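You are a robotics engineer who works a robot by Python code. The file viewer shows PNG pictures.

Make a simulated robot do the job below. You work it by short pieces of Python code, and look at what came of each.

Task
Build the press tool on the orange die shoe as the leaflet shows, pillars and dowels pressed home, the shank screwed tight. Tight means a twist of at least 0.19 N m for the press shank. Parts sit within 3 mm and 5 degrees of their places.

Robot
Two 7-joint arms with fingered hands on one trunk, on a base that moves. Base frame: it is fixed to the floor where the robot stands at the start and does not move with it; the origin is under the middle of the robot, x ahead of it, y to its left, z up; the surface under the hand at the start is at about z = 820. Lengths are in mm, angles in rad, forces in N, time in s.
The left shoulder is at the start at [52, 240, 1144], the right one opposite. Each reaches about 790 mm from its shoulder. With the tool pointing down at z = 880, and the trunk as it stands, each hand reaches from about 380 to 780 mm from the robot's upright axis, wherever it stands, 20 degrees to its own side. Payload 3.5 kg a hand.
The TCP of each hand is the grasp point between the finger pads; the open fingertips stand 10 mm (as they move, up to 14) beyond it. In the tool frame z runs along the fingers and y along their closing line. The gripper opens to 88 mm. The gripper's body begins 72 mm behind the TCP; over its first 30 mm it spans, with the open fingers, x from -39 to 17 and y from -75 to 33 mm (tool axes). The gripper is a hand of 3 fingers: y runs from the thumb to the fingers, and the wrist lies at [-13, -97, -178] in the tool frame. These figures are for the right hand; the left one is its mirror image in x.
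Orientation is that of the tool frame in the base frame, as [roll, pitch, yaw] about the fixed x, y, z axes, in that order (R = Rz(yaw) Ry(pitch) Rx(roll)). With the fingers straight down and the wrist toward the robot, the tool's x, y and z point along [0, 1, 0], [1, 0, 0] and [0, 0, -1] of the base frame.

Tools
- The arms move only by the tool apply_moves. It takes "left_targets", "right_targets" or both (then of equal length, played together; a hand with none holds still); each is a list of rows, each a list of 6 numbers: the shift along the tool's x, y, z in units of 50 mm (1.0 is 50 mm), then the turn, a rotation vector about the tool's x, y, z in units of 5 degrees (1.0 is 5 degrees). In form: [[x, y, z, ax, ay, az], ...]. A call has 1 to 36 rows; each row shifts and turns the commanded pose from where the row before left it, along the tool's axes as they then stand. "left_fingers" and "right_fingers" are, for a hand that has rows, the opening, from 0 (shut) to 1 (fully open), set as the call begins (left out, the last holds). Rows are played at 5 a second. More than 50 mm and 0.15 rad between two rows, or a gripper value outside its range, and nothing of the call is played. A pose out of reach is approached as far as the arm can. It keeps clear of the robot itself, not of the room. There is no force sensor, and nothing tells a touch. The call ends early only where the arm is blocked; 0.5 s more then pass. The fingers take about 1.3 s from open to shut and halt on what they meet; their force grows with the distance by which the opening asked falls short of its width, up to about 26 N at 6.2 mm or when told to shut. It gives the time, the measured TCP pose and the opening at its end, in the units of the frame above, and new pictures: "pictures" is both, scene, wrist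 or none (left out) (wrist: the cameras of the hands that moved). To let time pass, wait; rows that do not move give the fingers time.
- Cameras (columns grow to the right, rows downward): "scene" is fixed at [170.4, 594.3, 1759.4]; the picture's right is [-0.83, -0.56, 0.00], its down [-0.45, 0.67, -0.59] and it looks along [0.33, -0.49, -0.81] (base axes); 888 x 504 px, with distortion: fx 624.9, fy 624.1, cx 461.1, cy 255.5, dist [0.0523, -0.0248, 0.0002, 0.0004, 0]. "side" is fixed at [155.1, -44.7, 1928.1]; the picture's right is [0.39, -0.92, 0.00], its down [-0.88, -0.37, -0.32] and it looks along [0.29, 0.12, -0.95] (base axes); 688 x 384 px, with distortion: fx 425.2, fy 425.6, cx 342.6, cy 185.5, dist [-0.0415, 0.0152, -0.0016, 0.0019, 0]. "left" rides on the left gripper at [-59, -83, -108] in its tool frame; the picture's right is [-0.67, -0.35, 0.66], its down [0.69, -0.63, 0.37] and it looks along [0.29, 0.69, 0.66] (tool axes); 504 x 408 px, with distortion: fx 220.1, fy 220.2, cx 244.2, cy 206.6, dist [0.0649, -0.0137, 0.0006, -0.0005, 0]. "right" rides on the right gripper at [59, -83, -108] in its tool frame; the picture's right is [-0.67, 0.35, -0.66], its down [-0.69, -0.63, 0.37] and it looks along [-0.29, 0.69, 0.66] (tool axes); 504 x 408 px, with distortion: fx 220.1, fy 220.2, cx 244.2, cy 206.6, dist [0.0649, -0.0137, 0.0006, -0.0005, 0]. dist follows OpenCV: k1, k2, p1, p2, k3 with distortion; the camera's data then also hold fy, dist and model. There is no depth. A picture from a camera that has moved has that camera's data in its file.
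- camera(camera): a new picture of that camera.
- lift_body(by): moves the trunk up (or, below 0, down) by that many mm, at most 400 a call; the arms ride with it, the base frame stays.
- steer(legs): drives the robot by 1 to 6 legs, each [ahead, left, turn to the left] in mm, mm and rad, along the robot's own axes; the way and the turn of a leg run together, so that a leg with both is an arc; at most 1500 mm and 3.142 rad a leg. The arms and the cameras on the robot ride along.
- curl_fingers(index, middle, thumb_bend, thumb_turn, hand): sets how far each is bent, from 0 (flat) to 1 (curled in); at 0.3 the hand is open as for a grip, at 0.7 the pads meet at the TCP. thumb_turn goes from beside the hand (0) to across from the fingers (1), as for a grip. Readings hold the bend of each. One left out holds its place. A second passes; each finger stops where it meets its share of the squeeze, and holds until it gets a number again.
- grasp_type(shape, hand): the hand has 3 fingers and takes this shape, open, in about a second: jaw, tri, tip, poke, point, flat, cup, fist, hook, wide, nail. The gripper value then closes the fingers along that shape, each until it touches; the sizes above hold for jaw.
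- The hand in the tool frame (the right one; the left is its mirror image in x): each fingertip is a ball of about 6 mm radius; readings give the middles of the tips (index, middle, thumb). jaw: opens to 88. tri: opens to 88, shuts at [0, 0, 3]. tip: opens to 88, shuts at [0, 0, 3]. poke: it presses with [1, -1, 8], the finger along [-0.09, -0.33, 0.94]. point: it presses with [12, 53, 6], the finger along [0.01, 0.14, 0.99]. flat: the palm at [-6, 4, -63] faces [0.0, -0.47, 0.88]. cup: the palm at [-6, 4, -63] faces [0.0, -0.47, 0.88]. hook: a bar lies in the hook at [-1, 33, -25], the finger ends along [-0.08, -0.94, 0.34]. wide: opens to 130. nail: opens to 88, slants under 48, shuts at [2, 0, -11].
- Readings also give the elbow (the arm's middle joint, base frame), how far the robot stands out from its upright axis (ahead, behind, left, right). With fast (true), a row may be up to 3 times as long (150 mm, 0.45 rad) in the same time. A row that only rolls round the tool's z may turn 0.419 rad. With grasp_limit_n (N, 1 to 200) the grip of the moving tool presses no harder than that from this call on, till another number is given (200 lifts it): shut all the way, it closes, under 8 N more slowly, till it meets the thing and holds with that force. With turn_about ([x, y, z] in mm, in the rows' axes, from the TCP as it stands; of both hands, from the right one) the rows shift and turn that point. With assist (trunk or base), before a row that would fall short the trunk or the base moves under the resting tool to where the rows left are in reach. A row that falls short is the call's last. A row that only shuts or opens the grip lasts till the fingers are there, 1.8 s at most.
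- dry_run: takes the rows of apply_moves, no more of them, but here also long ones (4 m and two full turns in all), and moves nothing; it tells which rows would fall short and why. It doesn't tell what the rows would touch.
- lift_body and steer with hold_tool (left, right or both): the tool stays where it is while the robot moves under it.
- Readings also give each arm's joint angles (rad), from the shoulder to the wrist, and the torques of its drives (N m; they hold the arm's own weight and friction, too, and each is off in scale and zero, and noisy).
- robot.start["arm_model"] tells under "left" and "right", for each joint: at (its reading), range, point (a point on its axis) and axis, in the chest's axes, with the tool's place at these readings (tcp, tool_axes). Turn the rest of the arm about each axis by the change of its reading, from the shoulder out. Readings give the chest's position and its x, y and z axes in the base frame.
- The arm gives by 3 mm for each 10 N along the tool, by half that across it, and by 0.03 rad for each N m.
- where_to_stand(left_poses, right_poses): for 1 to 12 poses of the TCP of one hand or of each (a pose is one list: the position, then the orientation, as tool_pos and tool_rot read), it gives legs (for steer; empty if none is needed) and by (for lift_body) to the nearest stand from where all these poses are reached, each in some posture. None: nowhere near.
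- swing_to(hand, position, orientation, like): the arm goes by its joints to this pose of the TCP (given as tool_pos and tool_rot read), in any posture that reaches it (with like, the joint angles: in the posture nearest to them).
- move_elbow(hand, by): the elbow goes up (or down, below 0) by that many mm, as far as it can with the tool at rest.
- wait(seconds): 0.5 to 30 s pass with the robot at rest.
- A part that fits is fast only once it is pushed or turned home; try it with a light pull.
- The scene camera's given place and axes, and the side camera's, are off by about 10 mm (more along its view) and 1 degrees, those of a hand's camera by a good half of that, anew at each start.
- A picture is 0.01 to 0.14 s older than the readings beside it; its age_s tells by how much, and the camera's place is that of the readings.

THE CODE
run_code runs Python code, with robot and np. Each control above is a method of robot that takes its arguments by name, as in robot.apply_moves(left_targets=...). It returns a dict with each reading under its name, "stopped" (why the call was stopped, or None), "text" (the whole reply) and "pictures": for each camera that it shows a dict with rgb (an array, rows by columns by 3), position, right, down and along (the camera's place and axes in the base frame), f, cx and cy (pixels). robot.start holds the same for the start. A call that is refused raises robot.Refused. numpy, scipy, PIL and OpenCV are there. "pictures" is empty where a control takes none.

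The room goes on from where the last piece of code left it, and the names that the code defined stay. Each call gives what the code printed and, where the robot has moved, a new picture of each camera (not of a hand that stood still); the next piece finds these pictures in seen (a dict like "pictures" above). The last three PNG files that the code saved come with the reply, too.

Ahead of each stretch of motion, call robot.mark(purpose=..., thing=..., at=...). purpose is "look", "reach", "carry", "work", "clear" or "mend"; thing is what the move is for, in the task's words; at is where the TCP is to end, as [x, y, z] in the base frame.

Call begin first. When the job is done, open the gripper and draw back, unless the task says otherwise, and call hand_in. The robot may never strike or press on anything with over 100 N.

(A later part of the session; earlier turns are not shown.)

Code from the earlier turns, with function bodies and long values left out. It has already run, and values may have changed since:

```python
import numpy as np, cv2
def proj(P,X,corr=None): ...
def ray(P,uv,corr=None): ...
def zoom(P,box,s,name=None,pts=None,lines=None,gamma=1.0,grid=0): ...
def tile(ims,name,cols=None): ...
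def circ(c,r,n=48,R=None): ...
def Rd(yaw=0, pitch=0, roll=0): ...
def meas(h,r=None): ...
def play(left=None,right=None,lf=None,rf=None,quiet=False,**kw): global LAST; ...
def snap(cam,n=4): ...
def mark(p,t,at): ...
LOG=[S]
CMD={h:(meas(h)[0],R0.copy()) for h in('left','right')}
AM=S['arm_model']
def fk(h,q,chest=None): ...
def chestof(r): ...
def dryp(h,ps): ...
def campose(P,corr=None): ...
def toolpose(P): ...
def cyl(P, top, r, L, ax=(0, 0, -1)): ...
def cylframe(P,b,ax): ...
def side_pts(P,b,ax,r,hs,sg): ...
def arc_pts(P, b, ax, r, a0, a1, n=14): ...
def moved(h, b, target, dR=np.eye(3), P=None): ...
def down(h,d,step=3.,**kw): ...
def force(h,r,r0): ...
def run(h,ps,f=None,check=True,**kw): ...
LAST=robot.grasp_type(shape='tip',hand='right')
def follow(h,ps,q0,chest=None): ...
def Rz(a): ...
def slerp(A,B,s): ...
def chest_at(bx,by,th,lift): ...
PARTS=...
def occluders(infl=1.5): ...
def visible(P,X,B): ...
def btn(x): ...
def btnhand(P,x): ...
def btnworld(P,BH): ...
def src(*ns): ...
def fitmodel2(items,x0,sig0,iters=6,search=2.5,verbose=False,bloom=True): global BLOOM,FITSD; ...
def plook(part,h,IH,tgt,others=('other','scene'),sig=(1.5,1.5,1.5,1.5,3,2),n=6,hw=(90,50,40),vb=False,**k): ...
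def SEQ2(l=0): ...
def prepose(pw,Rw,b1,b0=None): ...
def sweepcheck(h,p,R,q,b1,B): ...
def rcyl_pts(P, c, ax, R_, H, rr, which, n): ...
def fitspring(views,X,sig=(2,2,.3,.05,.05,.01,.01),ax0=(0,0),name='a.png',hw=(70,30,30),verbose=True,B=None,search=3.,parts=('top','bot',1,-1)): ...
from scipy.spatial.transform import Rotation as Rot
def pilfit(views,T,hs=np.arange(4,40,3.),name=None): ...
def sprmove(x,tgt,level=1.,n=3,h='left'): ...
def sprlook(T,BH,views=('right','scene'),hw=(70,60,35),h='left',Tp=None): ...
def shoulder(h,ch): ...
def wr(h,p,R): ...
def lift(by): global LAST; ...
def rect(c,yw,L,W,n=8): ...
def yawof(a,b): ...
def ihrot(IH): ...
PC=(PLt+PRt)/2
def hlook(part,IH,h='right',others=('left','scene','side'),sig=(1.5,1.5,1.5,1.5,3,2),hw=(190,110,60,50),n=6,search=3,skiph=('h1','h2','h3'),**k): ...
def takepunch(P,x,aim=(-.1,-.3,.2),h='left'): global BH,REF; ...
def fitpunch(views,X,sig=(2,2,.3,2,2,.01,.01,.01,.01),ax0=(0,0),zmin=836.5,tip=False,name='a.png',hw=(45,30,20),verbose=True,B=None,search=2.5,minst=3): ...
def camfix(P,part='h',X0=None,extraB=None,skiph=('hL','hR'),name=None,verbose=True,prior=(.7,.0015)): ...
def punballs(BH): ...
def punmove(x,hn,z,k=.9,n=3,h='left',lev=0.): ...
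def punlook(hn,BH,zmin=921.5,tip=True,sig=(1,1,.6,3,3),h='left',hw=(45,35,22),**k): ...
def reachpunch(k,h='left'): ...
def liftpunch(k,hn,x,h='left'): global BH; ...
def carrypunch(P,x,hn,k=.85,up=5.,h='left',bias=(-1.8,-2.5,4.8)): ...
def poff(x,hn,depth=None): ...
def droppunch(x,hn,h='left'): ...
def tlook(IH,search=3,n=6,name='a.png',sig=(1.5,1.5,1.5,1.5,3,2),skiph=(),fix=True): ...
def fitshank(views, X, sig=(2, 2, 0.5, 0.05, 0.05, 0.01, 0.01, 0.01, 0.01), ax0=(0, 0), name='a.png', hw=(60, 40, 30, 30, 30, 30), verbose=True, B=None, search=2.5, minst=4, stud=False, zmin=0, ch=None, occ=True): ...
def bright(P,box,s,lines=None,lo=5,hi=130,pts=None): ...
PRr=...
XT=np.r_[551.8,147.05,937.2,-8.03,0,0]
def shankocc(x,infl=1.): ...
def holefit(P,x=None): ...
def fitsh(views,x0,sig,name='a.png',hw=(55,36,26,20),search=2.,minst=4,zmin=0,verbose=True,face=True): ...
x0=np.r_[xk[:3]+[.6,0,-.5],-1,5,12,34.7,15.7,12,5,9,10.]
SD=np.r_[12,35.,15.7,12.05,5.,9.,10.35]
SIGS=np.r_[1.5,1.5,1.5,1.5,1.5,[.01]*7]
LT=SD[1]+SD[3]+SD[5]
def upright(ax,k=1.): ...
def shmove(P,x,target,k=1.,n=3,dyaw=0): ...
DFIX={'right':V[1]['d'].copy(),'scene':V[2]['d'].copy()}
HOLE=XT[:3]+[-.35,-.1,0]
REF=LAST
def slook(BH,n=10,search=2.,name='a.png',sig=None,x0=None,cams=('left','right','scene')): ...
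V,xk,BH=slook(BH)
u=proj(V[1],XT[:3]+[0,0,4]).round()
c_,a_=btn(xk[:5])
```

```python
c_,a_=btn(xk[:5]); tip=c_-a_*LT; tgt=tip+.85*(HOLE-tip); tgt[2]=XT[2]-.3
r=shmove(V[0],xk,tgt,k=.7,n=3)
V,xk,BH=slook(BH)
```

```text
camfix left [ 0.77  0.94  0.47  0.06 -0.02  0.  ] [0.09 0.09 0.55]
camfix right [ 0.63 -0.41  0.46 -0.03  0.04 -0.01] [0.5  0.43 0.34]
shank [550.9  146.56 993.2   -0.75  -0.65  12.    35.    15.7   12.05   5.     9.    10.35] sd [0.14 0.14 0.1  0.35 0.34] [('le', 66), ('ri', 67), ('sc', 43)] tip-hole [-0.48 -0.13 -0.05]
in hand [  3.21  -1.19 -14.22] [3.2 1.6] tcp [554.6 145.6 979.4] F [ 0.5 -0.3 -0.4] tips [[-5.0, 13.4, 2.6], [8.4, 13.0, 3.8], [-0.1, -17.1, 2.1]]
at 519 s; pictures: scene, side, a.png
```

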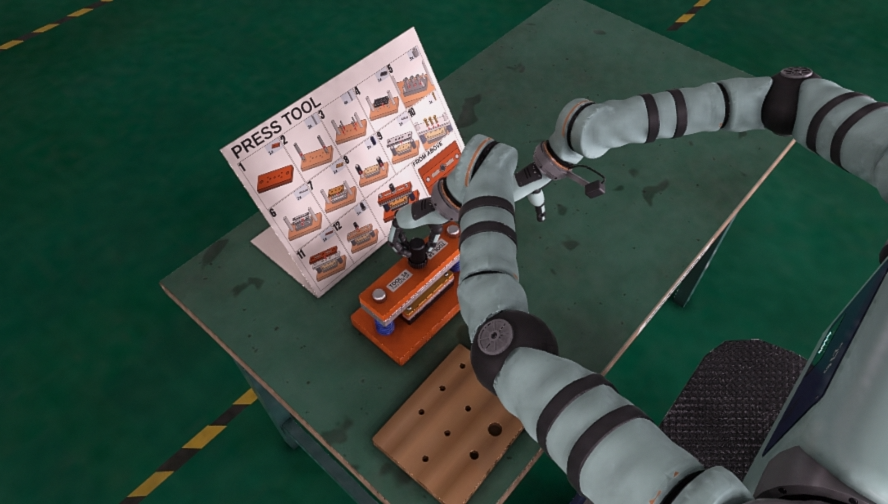

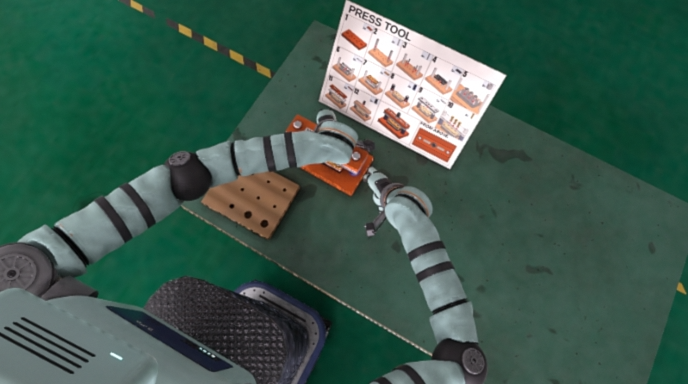

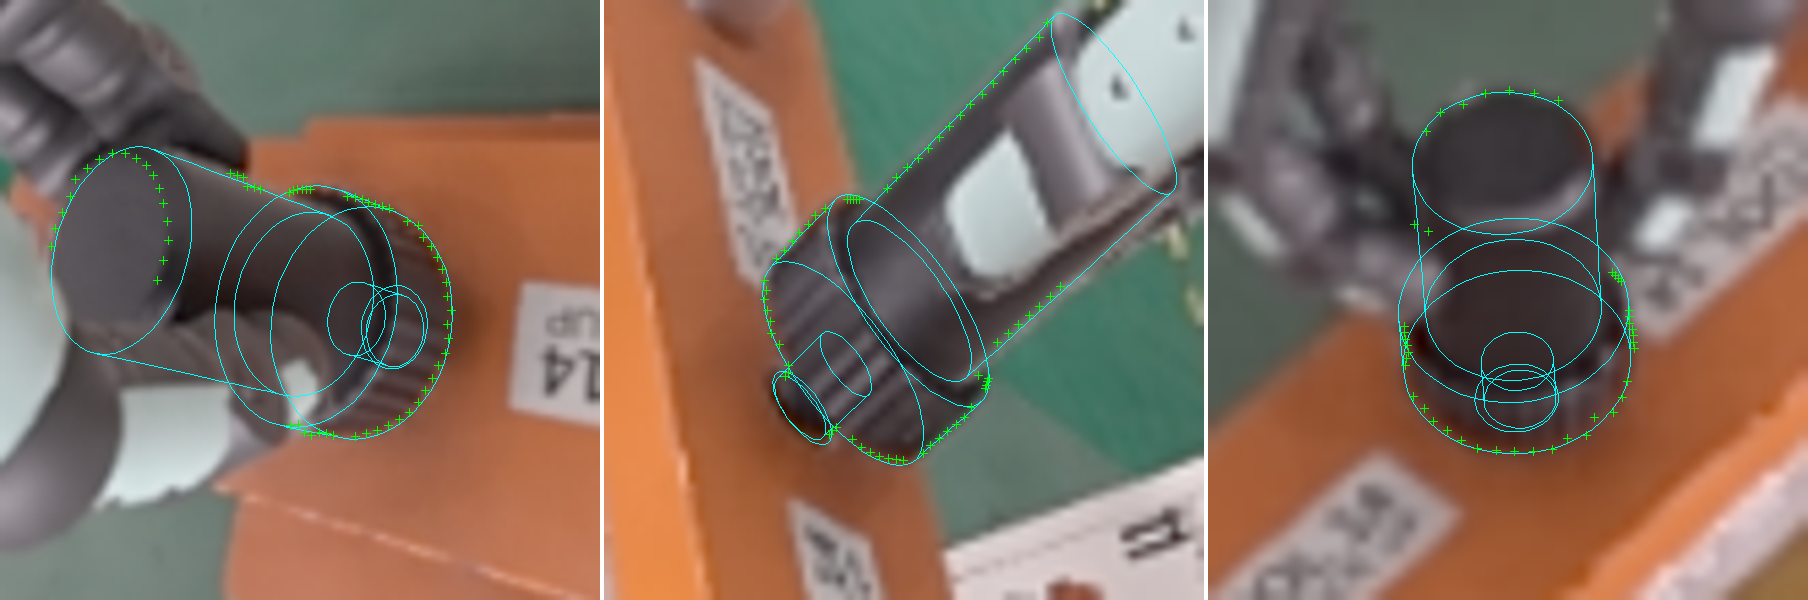

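```python
r=down('left',4.,step=2.,quiet=True)
V,xk,BH=slook(BH)
```

```text
camfix left [ 0.59  0.38 -0.04  0.09 -0.01  0.  ] [0.08 0.09 0.55]
camfix right [ 0.69 -0.47  0.4  -0.04  0.03 -0.02] [0.5  0.43 0.34]
shank [551.72 147.21 991.23   0.12   1.2   12.    35.    15.7   12.05   5.     9.    10.35] sd [0.12 0.13 0.1  0.31 0.32] [('le', 66), ('ri', 61), ('sc', 41)] tip-hole [-0.15 -0.51 -2.02]
in hand [  3.32  -0.88 -14.73] [3.8 2.7] tcp [554.5 146.5 976.1] F [1.7 0.1 4. ] tips [[-5.0, 13.4, 2.6], [8.4, 13.0, 3.8], [-0.1, -17.1, 2.1]]
at 519 s; pictures: scene, side, a.png
```

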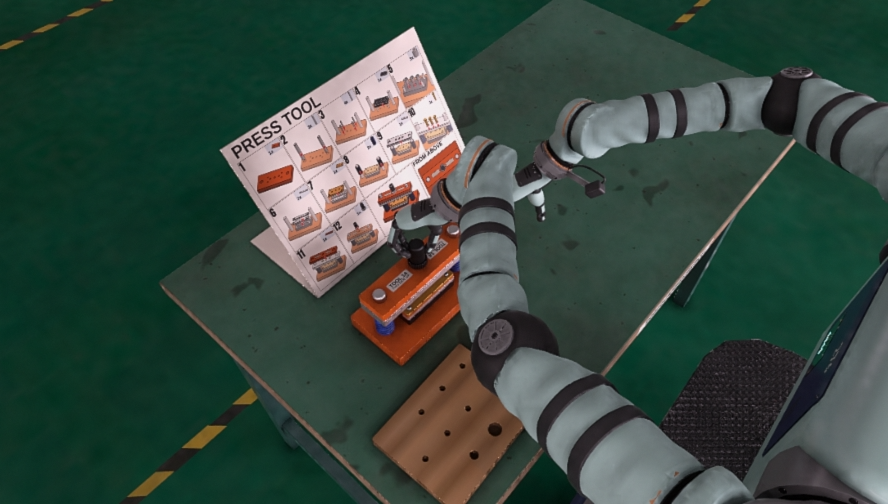

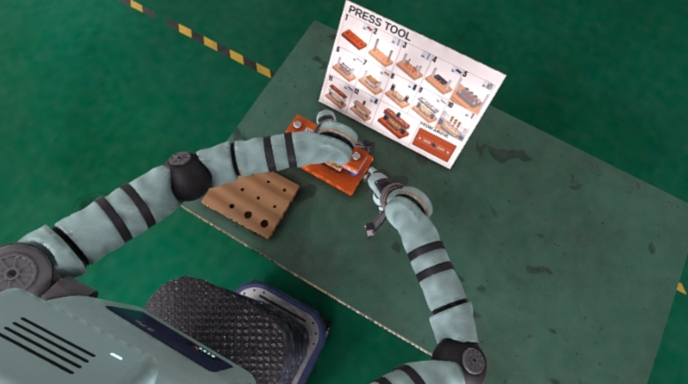

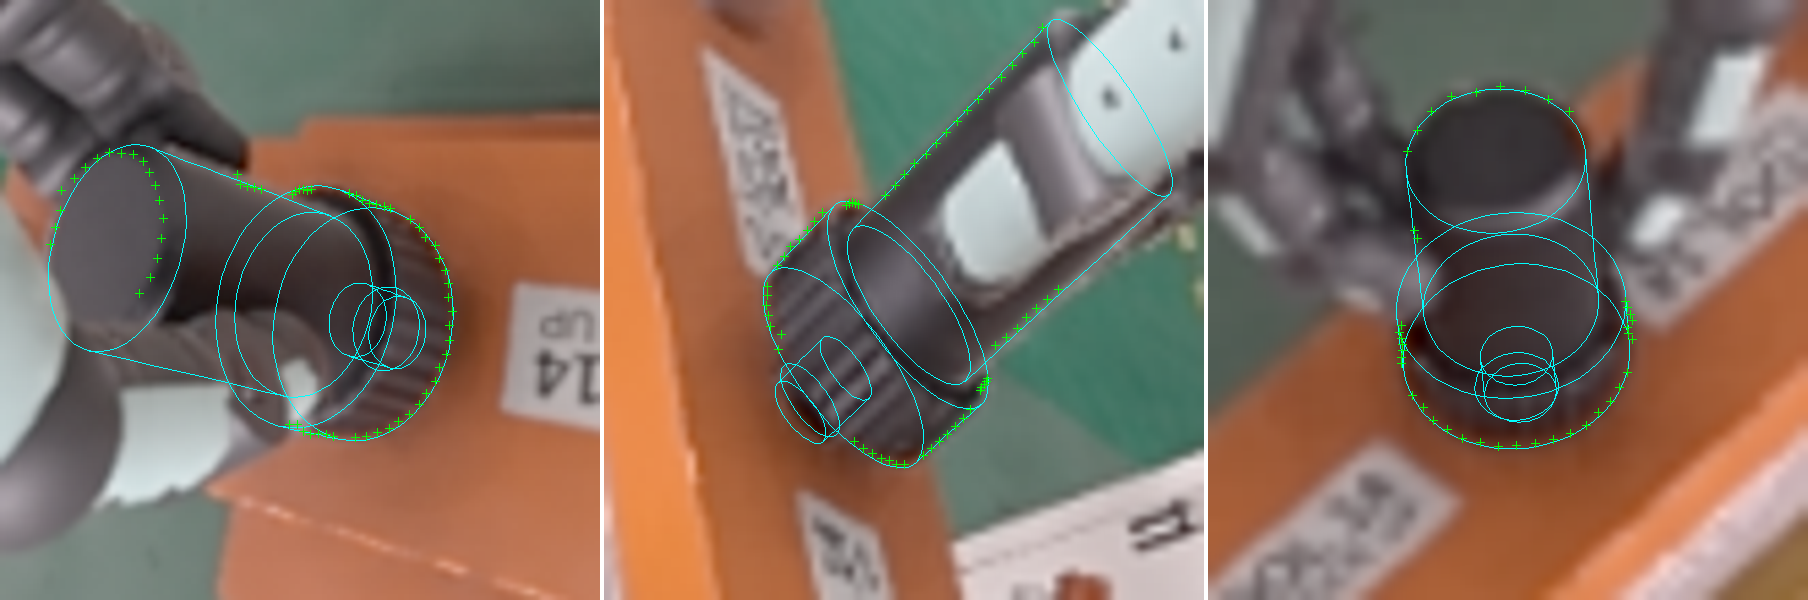

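```python
def rerr(h): 
    return meas(h)[0]-CMD[h][0], meas(h)[1]@CMD[h][1].T
def yawof(R): return np.degrees(np.arctan2(R[1,1],R[0,1]))
def arcpath(piv,dth,dz=0.,dxy=(0,0),step=8.3,t=None,ease=True):
    # command poses that turn the hand about the upright through piv
    c0,R0=CMD['left']; t=meas('left')[0] if t is None else t; n=int(np.ceil(abs(dth)/step))+(1 if ease else 0)
    w=np.ones(n); 
    if ease and n>2: w[0]=w[-1]=.5
    s=np.cumsum(w)/w.sum(); out=[]
    for a in s:
        Q=Rz(dth*a); d=np.r_[(t-piv)[:2],0]; out.append((c0+Q@d-d+np.r_[np.array(dxy)*a,dz*a],Q@R0))
    return out
mark('work','press shank',meas('left')[0])
t,Q=toolpose(V[0]); PIV=np.r_[551.6,146.9,0]
pl=arcpath(PIV,-50,dz=-.6,t=t); print(dryp('left',pl),[b.round(2) for b in rerr('left')[:1]])
r=run('left',pl)
V,xk,BH=slook(BH)
```

```text
every row is in reach [array([-1.95, -2.53,  4.58])]
left t 521.4 pos [552.7 144.7 977.1] meas-cmd [-2.1 -2.5  6.2] rot err deg [-0.1  -0.25 -0.58] w 16.9 tips [[-5.0, 13.4, 2.6], [8.4, 13.0, 3.8], [-1.1, -16.8, 3.0]]
   q [1.185, 0.375, -1.087, 1.262, 0.979, -1.419, 1.384] tau [13.93, 1.79, 4.52, 1.94, 0.32, 0.4, 0.05] elb [304.7, 419.6, 1166.4] chest [-54.5, 190.4, 1261.9]
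camfix left [ 0.49  0.17 -0.28 -0.02 -0.03 -0.02] [0.18 0.1  0.25]
camfix right [-0.17 -0.11 -0.17 -0.    0.01 -0.01] [0.51 0.45 0.34]
shank [551.07 147.42 991.63  -0.74   0.86  12.    35.    15.7   12.05   5.     9.    10.35] sd [0.19 0.15 0.13 0.38 0.31] [('le', 65), ('ri', 53), ('sc', 25)] tip-hole [-0.32 -0.11 -1.63]
in hand [  3.63  -1.21 -14.81] [4.1 1.8] tcp [552.7 144.7 977.1] F [-0.2  2.8  5.2] tips [[-5.0, 13.4, 2.6], [8.4, 13.0, 3.8], [-1.1, -16.8, 3.0]]
at 521 s; pictures: scene, left, side, a.png
```

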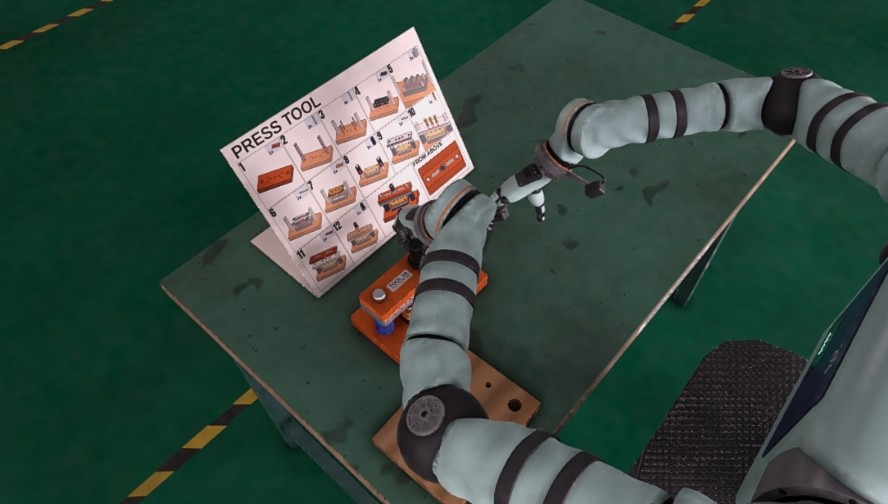

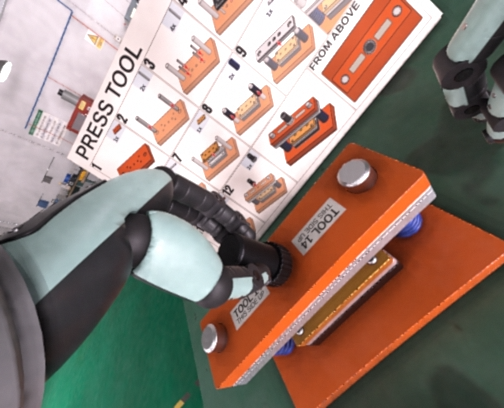

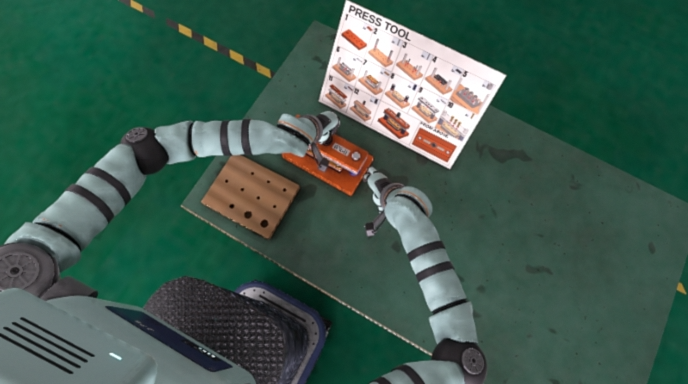

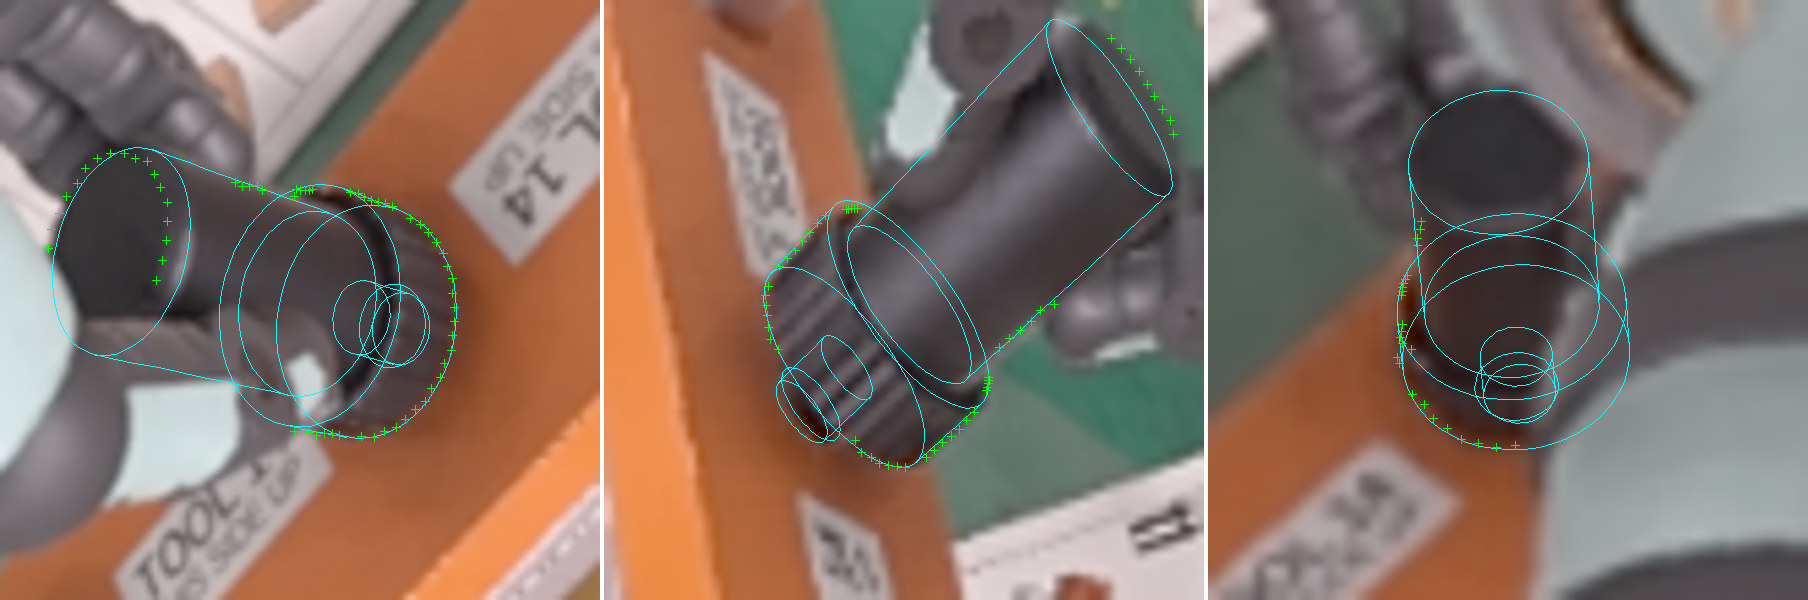

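```python
RV=[(0,PRr),(50,V[1])]
t,Q=toolpose(V[0]); print(yawof(CMD['left'][1]))
for d in(-70,-76,-82):
    pl=arcpath(PIV,d,dz=-.5,t=t); q=follow('left',pl,LAST['left_joint angles'],chestof(LAST)); print(d,q[-1].round(2),dryp('left',pl)[:150])
```

```text
-14.057582471063553
-70 [ 1.2   0.37 -0.95  0.84  1.93 -1.18 -0.61] every row is in reach
-76 [ 1.22  0.33 -0.91  0.73  2.01 -1.28 -0.75] every row is in reach
-82 [ 1.26  0.27 -0.88  0.58  2.09 -1.38 -0.9 ] every row is in reach
at 521 s; pictures: scene, side
```

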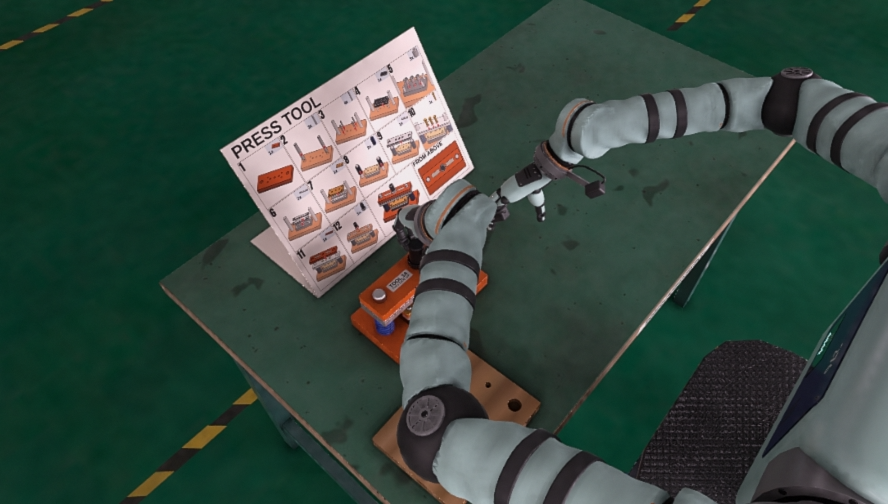

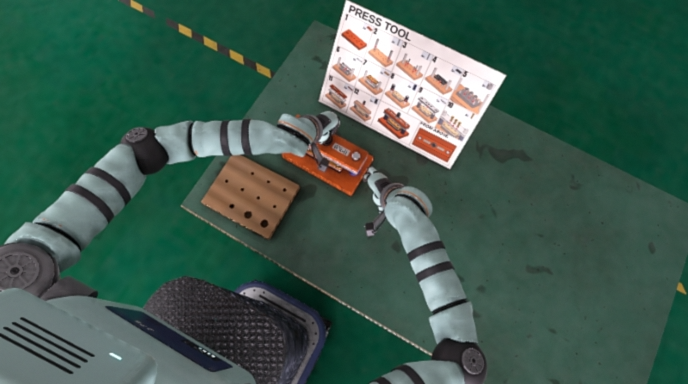

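```python
pl=arcpath(PIV,-76,dz=-.5,dxy=(.3,-.2),t=t)
r=run('left',pl)
V,xk,BH=slook(BH); RV.append((126,V[1]))
```

```text
left t 524.1 pos [549.7 146.1 977. ] meas-cmd [-2.6 -2.3  6.6] rot err deg [-0.09  0.04 -0.43] w 16.8 tips [[-5.3, 11.8, 2.6], [8.4, 13.0, 3.8], [0.5, -16.9, 1.7]]
   q [1.215, 0.335, -0.883, 0.778, 1.983, -1.293, -0.714] tau [16.35, 3.96, 4.04, 1.37, 0.01, 0.29, -0.06] elb [309.4, 406.9, 1175.9] chest [-54.9, 189.2, 1263.1]
camfix left [ 0.72 -0.1   0.33  0.    0.   -0.01] [0.23 0.52 0.5 ]
camfix right [-0.12 -0.22 -0.15 -0.01  0.01 -0.  ] [0.5  0.45 0.34]
shank [551.64 146.88 990.86  -0.26  -0.9   12.    35.    15.7   12.05   5.     9.    10.35] sd [0.13 0.16 0.09 0.32 0.41] [('le', 66), ('ri', 50), ('sc', 14)] tip-hole [-0.01  0.33 -2.39]
in hand [  3.68  -0.45 -14.4 ] [3.6 2.7] tcp [549.7 146.1 977. ] F [-1.8  1.2 -0.6] tips [[-5.3, 11.8, 2.6], [8.4, 13.0, 3.8], [0.5, -16.9, 1.7]]
at 524 s; pictures: scene, left, side, a.png
```

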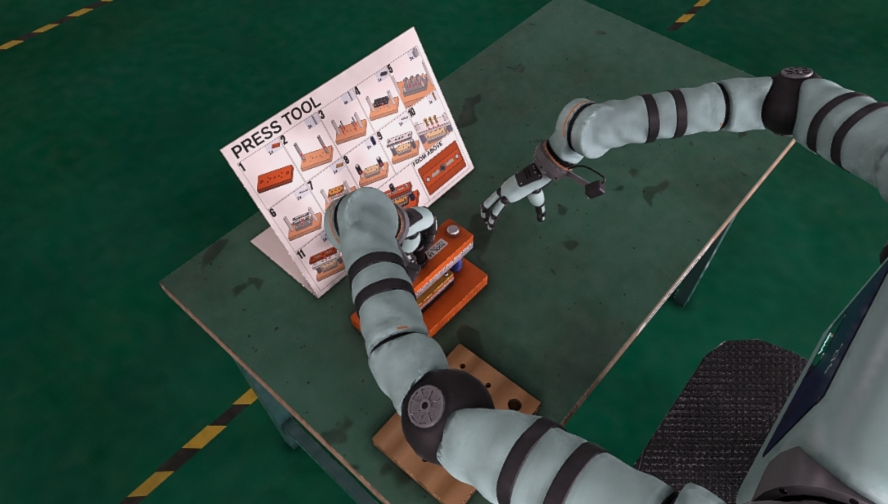

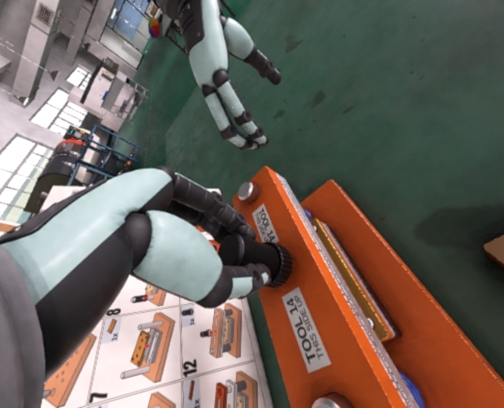

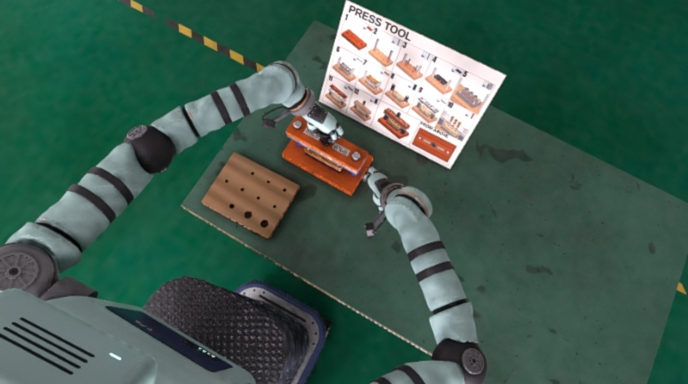

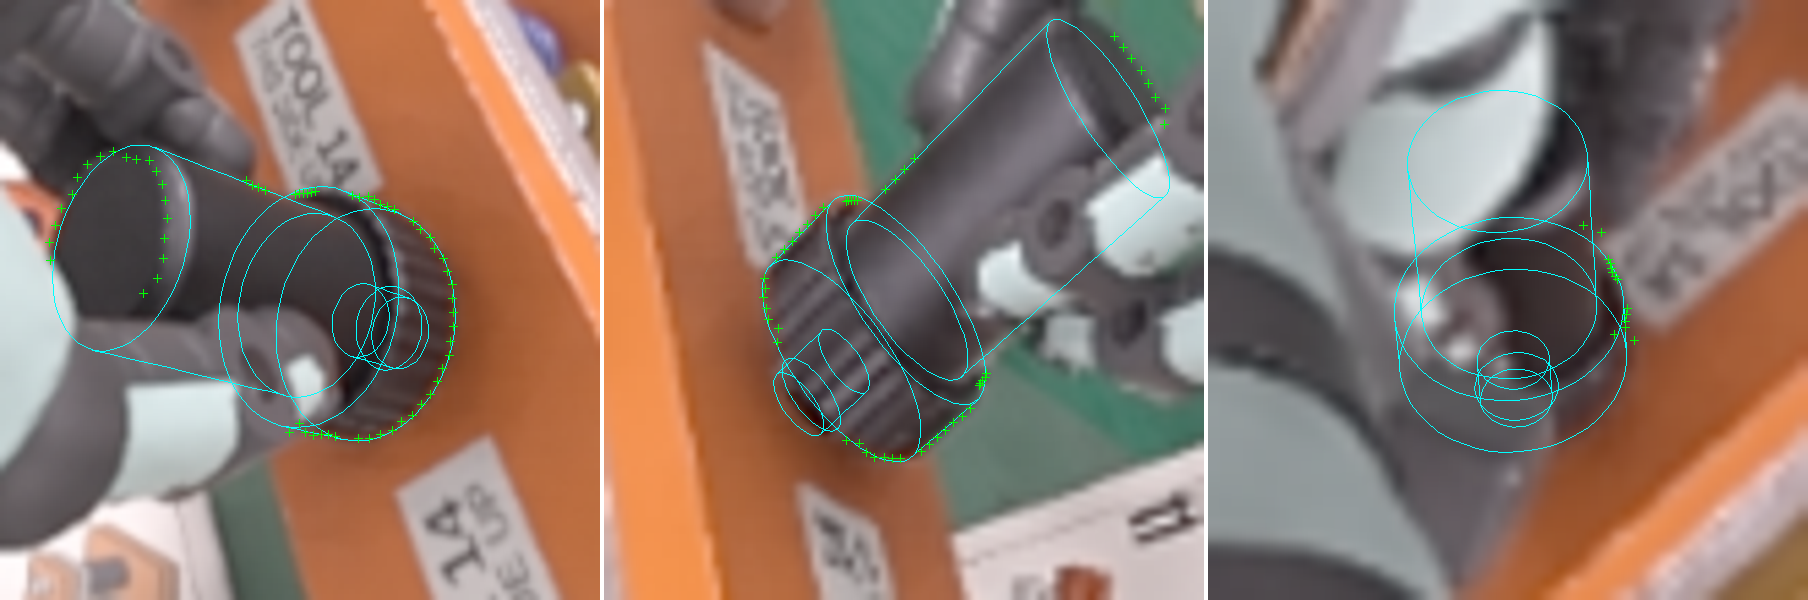

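```python
print(LAST['stands out'],LAST['robot x, y, heading']); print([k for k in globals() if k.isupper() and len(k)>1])
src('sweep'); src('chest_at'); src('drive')
rg=np.array(AM['left']['range'])
def yawrange(ch,q0,z=970.,verbose=False):
    p=np.r_[PC[:2],z]; q=follow('left',[(p,Rd(y)) for y in(-90,-90,-90,-75,-60,-45,-40)],q0,ch)[-1]; out=[]
    for sg in(1,-1):
        qq=q.copy(); y=-40
        while abs(y)<260:
            q2=follow('left',[(p,Rd(y+sg*4))],qq,ch)[-1]; m=np.minimum(q2-rg[:,0],rg[:,1]-q2); a,A,pts,_=fk('left',q2,ch)
            if m.min()<.15 or q2[3]<.62 or np.linalg.norm(a-p)>1: out.append((y,int(m.argmin()+1) if m.min()<.15 else 'reach',qq.round(2).tolist() if verbose else '')); break
            qq=q2; y+=sg*4
        else: out.append((y,'-',''))
    return out
q0=LAST['left_joint angles']; print(yawrange(chestof(LAST),q0,verbose=True))
for b in[(-42.5,188.4,-15),(-42.5,188.4,-25),(-42.5,188.4,-35),(-55,90,-5.5),(-70,0,-5.5),(-55,90,-20),(-55,90,-30),(0,180,-5.5),(0,180,-20)]:
    try: o=yawrange(chest_at(b[0],b[1],np.radians(b[2]),0),q0)
    except Exception as e: o=e
    print(b,o)
print(chest_at(-42.5,188.4,np.radians(-5.5),0),chestof(LAST))
```

```text
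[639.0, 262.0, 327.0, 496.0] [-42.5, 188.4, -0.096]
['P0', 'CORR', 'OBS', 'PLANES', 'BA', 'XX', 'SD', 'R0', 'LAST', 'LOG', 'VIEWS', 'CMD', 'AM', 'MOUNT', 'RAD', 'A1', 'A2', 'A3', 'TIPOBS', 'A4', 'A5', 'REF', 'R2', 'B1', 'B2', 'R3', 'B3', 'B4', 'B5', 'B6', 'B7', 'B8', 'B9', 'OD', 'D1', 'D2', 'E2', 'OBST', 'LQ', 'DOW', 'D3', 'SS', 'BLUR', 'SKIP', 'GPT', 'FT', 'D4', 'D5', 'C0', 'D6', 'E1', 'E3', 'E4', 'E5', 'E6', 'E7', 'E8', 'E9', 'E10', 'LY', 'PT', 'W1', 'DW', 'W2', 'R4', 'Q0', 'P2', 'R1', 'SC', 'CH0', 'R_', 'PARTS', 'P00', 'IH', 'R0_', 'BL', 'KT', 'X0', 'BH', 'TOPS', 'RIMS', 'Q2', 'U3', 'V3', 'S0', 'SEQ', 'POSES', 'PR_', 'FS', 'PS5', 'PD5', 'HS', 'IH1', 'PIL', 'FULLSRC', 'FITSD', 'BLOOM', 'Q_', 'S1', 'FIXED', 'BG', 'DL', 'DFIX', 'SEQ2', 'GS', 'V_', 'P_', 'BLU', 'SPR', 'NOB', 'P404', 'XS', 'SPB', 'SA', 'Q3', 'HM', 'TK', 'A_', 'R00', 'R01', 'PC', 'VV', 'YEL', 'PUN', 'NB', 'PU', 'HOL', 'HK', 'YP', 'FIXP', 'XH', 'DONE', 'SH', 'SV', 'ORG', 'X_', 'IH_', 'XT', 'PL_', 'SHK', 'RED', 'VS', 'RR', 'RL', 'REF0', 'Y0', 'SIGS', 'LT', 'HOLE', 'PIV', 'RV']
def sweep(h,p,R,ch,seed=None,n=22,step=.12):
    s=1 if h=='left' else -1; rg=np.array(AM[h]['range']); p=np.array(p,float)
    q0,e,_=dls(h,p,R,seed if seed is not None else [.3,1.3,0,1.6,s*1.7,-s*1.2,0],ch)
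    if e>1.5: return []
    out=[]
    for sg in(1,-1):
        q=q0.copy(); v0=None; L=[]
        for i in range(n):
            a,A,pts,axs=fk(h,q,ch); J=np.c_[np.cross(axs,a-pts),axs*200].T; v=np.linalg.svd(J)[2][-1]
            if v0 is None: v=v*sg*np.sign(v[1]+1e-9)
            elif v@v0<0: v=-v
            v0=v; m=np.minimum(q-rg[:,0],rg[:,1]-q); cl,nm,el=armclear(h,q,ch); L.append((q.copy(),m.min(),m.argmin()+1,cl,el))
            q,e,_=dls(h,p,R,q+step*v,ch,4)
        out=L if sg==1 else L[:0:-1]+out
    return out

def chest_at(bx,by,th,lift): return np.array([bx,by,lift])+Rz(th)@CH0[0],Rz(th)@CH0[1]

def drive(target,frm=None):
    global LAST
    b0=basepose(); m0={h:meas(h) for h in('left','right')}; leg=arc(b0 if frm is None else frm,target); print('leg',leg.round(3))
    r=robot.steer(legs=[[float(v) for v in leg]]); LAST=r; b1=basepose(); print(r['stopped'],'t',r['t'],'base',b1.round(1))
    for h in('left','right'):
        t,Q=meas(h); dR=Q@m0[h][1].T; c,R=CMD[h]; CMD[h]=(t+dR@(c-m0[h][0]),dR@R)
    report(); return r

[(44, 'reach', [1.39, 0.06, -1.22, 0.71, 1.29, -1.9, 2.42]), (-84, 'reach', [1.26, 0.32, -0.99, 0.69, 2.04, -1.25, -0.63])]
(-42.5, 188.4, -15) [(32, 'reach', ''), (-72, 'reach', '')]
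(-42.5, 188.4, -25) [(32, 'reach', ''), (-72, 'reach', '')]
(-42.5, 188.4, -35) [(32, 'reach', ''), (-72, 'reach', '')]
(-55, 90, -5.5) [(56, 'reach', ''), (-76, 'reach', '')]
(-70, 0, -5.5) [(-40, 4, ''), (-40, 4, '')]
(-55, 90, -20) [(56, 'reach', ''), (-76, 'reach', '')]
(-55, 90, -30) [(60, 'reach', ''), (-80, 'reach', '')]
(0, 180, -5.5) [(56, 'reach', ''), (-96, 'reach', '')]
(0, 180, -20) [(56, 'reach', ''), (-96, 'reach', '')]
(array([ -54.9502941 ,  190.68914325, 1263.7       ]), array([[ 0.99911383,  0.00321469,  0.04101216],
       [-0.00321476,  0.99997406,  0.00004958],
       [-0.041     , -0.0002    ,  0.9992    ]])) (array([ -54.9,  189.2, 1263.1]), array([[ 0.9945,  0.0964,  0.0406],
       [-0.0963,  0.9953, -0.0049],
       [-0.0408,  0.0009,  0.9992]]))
at 524 s; pictures: none, as the robot has not moved
```

```python
for b in[(-42.5,188.4,-5.5),(-42.5,188.4,-15),(-42.5,188.4,-25),(-42.5,188.4,-35),(-42.5,188.4,-45),(-55,90,-5.5),(-55,90,-20),(-55,90,-30),(0,180,-5.5),(0,180,-20),(0,180,-30),(0,180,-40)]:
    ch=chest_at(*b,0); qs=follow('left',[(np.r_[PC[:2],970.],Rd(-90))]*1,q0,chestof(LAST))[-1]
    # walk the chest over in steps
    for s_ in np.linspace(.1,1,10):
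        bb=np.array([-42.5,188.4,-5.5])*(1-s_)+np.array(b)*s_; qs=follow('left',[(np.r_[PC[:2],970.],Rd(-90))],qs,chest_at(*bb,0))[-1]
    print(b,yawrange(ch,qs,verbose=True))
Ps=snap('scene',4); Pd=snap('side',4)
def onz(P,u,z): o,d=ray(P,np.array(u,float)); return (o+d*(z-o[2])/d[2]).round()
print([onz(Ps,u,820) for u in((820,107),(600,380),(545,452),(161,287))],[onz(Pd,u,820) for u in((183,208),(430,350))])
print([onz(Pd,u,300) for u in((240,292),(290,298),(325,322),(318,370))])
print(sorted(set(tuple(np.round(l['robot x, y, heading'],1)) for l in LOG if isinstance(l,dict) and 'robot x, y, heading' in l)) if len(LOG) and isinstance(LOG[0],dict) else type(LOG[0]))
```

```text
(-42.5, 188.4, -5.5) [(44, 'reach', [1.39, 0.05, -1.22, 0.7, 1.29, -1.9, 2.42]), (-84, 'reach', [1.26, 0.31, -0.99, 0.68, 2.04, -1.25, -0.63])]
(-42.5, 188.4, -15) [(56, 7, [1.25, 0.24, -1.04, 0.89, 1.4, -2.29, 2.84]), (-108, 'reach', [1.21, 0.46, -0.91, 0.67, 2.25, -1.56, -0.91])]
(-42.5, 188.4, -25) [(40, 7, [1.06, 0.6, -1.0, 1.38, 1.44, -2.34, 2.81]), (-136, 'reach', [1.18, 0.59, -0.9, 0.63, 2.46, -1.93, -1.15])]
(-42.5, 188.4, -35) [(32, 7, [0.91, 0.89, -0.94, 1.67, 1.47, -2.31, 2.81]), (-172, 'reach', [1.14, 0.72, -0.96, 0.65, 2.67, -2.36, -1.37])]
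(-42.5, 188.4, -45) [(28, 7, [0.72, 1.15, -0.85, 1.87, 1.49, -2.24, 2.84]), (-172, 5, [0.91, 1.06, -0.89, 1.03, 2.7, -2.2, -1.33])]
(-55, 90, -5.5) [(68, 'reach', [1.3, 0.18, -1.05, 0.71, 1.36, -2.19, 2.76]), (-92, 'reach', [1.21, 0.45, -0.89, 0.63, 2.19, -1.49, -0.86])]
(-55, 90, -20) [(48, 7, [1.01, 0.7, -0.95, 1.43, 1.43, -2.33, 2.79]), (-128, 'reach', [1.13, 0.68, -0.86, 0.65, 2.47, -1.95, -1.15])]
(-55, 90, -30) [(40, 7, [0.83, 0.99, -0.89, 1.7, 1.45, -2.26, 2.77]), (-172, 5, [1.12, 0.77, -0.94, 0.63, 2.71, -2.49, -1.44])]
(0, 180, -5.5) [(52, 7, [1.25, 0.09, -1.05, 0.96, 1.35, -2.31, 2.8]), (-112, 'reach', [1.27, 0.28, -0.95, 0.62, 2.26, -1.62, -0.96])]
(0, 180, -20) [(36, 7, [1.03, 0.52, -0.99, 1.52, 1.44, -2.45, 2.85]), (-152, 'reach', [1.23, 0.49, -0.98, 0.66, 2.54, -2.1, -1.23])]
(0, 180, -30) [(28, 7, [0.89, 0.8, -0.94, 1.78, 1.47, -2.42, 2.85]), (-184, 5, [1.17, 0.68, -1.06, 0.85, 2.71, -2.39, -1.39])]
(0, 180, -40) [(20, 7, [0.7, 1.06, -0.85, 2.0, 1.43, -2.31, 2.78]), (-184, 5, [0.98, 0.99, -0.98, 1.17, 2.71, -2.25, -1.35])]
[array([ 115., -759.,  820.]), array([226., 106., 820.]), array([243., 258., 820.]), array([954., 374., 820.])] [array([274., 449., 820.]), array([ 187., -278.,  820.])]
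[array([125., 332., 300.]), array([176., 151., 300.]), array([147.,  -1., 300.]), array([-13., -41., 300.])]
[(np.float64(-42.5), np.float64(188.4), np.float64(-0.1)), (np.float64(-42.5), np.float64(188.5), np.float64(-0.1)), (np.float64(-42.4), np.float64(188.4), np.float64(-0.1)), (np.float64(-42.4), np.float64(188.5), np.float64(-0.1)), (np.float64(1.9), np.float64(4.5), np.float64(0.0)), (np.float64(2.0), np.float64(4.6), np.float64(0.0)), (np.float64(2.1), np.float64(4.5), np.float64(0.0)), (np.float64(2.1), np.float64(4.6), np.float64(0.0)), (np.float64(2.2), np.float64(4.6), np.float64(0.0)), (np.float64(2.2), np.float64(4.7), np.float64(0.0)), (np.float64(8.5), np.float64(45.5), np.float64(0.0)), (np.float64(8.5), np.float64(45.6), np.float64(0.0)), (np.float64(11.4), np.float64(259.5), np.float64(-0.6)), (np.float64(11.5), np.float64(259.5), np.float64(-0.6)), (np.float64(34.5), np.float64(289.2), np.float64(-1.2))]
at 524 s; pictures: none, as the robot has not moved
```

```python
PIVM=np.array([552.3,147.0]); YA,YB=44.,-90.; OFF=np.array([2.0,-1.0,0])
def cmdat(yw,z,bias,off=OFF): return np.r_[PIVM,z]-Rd(yw)@off-np.array(bias),Rd(yw)
def swingpath(y1,z1,bias1,pre=0,step=8.4,off=OFF):
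    c0,R0=CMD['left']; y0=yawof(R0); n=int(np.ceil(abs(y1-y0)/step))+1; w=np.ones(n); w[0]=w[-1]=.5; s=np.cumsum(w)/w.sum()
    e0=c0-cmdat(y0,z1,bias1,off)[0]; E0=Rd(y0).T@R0; out=[CMD['left']]*pre
    for a in s:
        p,R=cmdat(y0+(y1-y0)*a,z1,bias1,off); out.append((p+e0*(1-a),R@slerp(E0,np.eye(3),a)))
    return out
pl=swingpath(YA,975.,(-1.5,-3,4.8),pre=2,step=8.2); pp=[CMD['left']]+pl
print(len(pl),max(Rot.from_matrix(a[1]@b[1].T).magnitude() for a,b in zip(pp[:-1],pp[1:])),dryp('left',pl))
mark('reach','press shank',pl[-1][0])
r=run('left',pl,f=.46)
V,xk,BH=slook(BH,x0=xk); RV.append((126,V[1]))
```

```text
20 0.137633736182798 every row is in reach
left t 529.6 pos [553.  146.7 976. ] meas-cmd [-2.9 -2.6  5.8] rot err deg [-0.06 -0.02 -0.44] w 38.9 tips [[-5.1, 26.3, 4.8], [8.6, 26.5, 4.5], [0.1, -27.5, 3.5]]
   q [1.342, 0.052, -1.065, 0.75, 1.18, -1.993, 2.419] tau [16.01, 2.23, 3.27, 1.3, -0.38, -0.17, 0.05] elb [293.5, 314.7, 1186.2] chest [-56.5, 189.5, 1260.3]
camfix left [ 0.18  0.73  1.01  0.01  0.05 -0.01] [0.07 0.06 0.53]
camfix right [-0.19 -0.23 -0.12 -0.02  0.04 -0.01] [0.5  0.45 0.34]
shank [551.76 147.04 990.57   0.29   0.47  12.    35.    15.7   12.05   5.     9.    10.35] sd [0.07 0.12 0.09 0.24 0.33] [('le', 83), ('ri', 56), ('sc', 72)] tip-hole [-0.21 -0.27 -2.68]
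in hand [  1.44  -0.04 -15.11] [-0.1  0.3] tcp [553.  146.7 976. ] F [-0.5 -0.8  2.5] tips [[-5.1, 26.3, 4.8], [8.6, 26.5, 4.5], [0.1, -27.5, 3.5]]
at 530 s; pictures: scene, left, side, a.png
```

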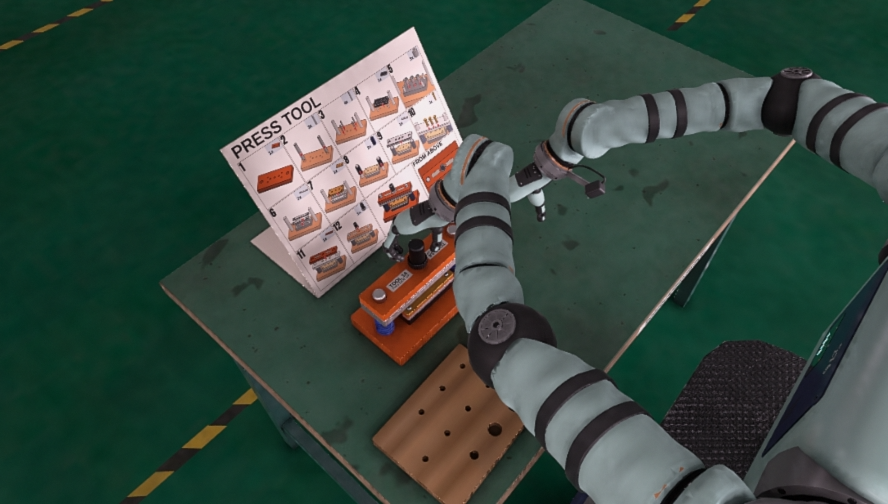

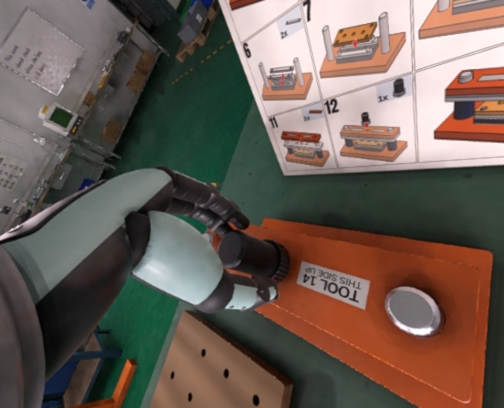

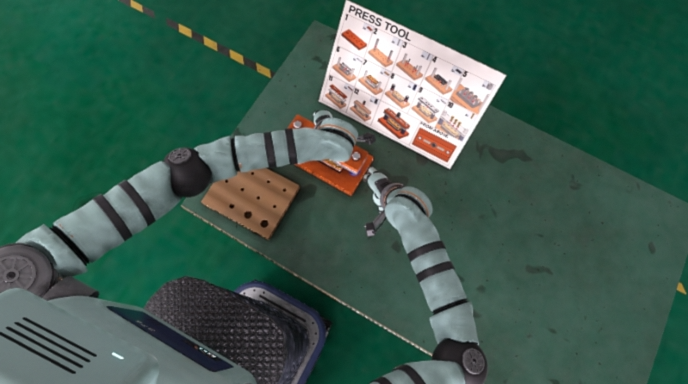

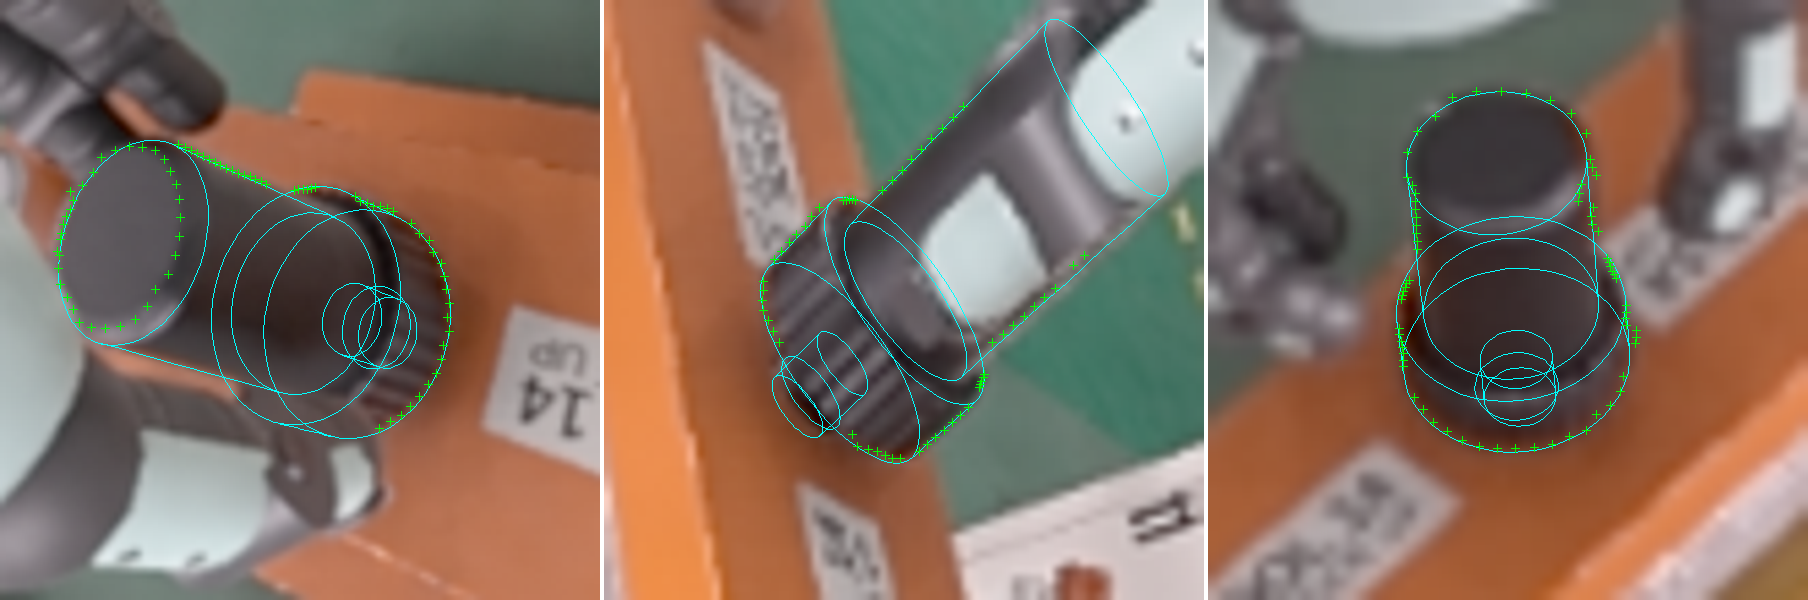

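```python
BIAS=np.array([-2.4,-2.5,5.6]); OFF=np.array([1.8,-.6,0]); HIST=[(126,xk[2])]; TOT=126
def fwd(z1,lim=14,y1=YB,pre=2,step=8.2,quiet=False):
    pl=swingpath(y1,z1,BIAS,pre=pre,step=step,off=OFF); mark('work','press shank',pl[-1][0]+BIAS)
    return play(left=pl,lf=0,grasp_limit_n=lim,quiet=quiet)
def back(z1,f=.46,y1=YA,pre=1,step=8.2,quiet=False):
    pl=swingpath(y1,z1,BIAS,pre=pre,step=step,off=OFF); mark('reach','press shank',pl[-1][0]+BIAS)
    return play(left=pl,lf=f,quiet=quiet)
r=fwd(974.3); TOT+=134; ENDS=[(TOT,LAST)]
V,xk,BH=slook(BH,x0=xk-np.r_[0,0,.7,[0]*9]); RV.append((TOT,V[1])); HIST.append((TOT,xk[2]))
```

```text
left t 534.9 pos [550.4 147.  973.9] meas-cmd [-2.5 -1.9  5.2] rot err deg [-0.38 -0.34 -0.34] w 15.9 tips [[-4.7, 13.8, 3.5], [9.4, 14.6, 2.9], [0.4, -16.1, 3.1]]
   q [1.272, 0.269, -0.873, 0.607, 2.033, -1.384, -0.731] tau [15.52, 2.44, 3.06, 1.85, 0.26, 0.26, -0.05] elb [308.7, 385.6, 1185.9] chest [-56.4, 191.2, 1262.0]
camfix left [ 0.55  0.04 -0.19  0.01 -0.01 -0.01] [0.22 0.51 0.51]
camfix right [-0.13 -0.19 -0.09  0.    0.01 -0.01] [0.5  0.44 0.34]
shank [551.7  147.16 989.92  -0.79  -0.87  12.    35.01  15.7   12.05   5.     9.    10.35] sd [0.13 0.14 0.09 0.31 0.35] [('le', 62), ('ri', 50), ('sc', 0)] tip-hole [ 0.34  0.6  -3.33]
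in hand [  1.66   0.21 -15.88] [-0.2  0.9] tcp [550.4 147.  973.9] F [-0.7  3.1  1.6] tips [[-4.7, 13.8, 3.5], [9.4, 14.6, 2.9], [0.4, -16.1, 3.1]]
at 535 s; pictures: scene, left, side, a.png
```

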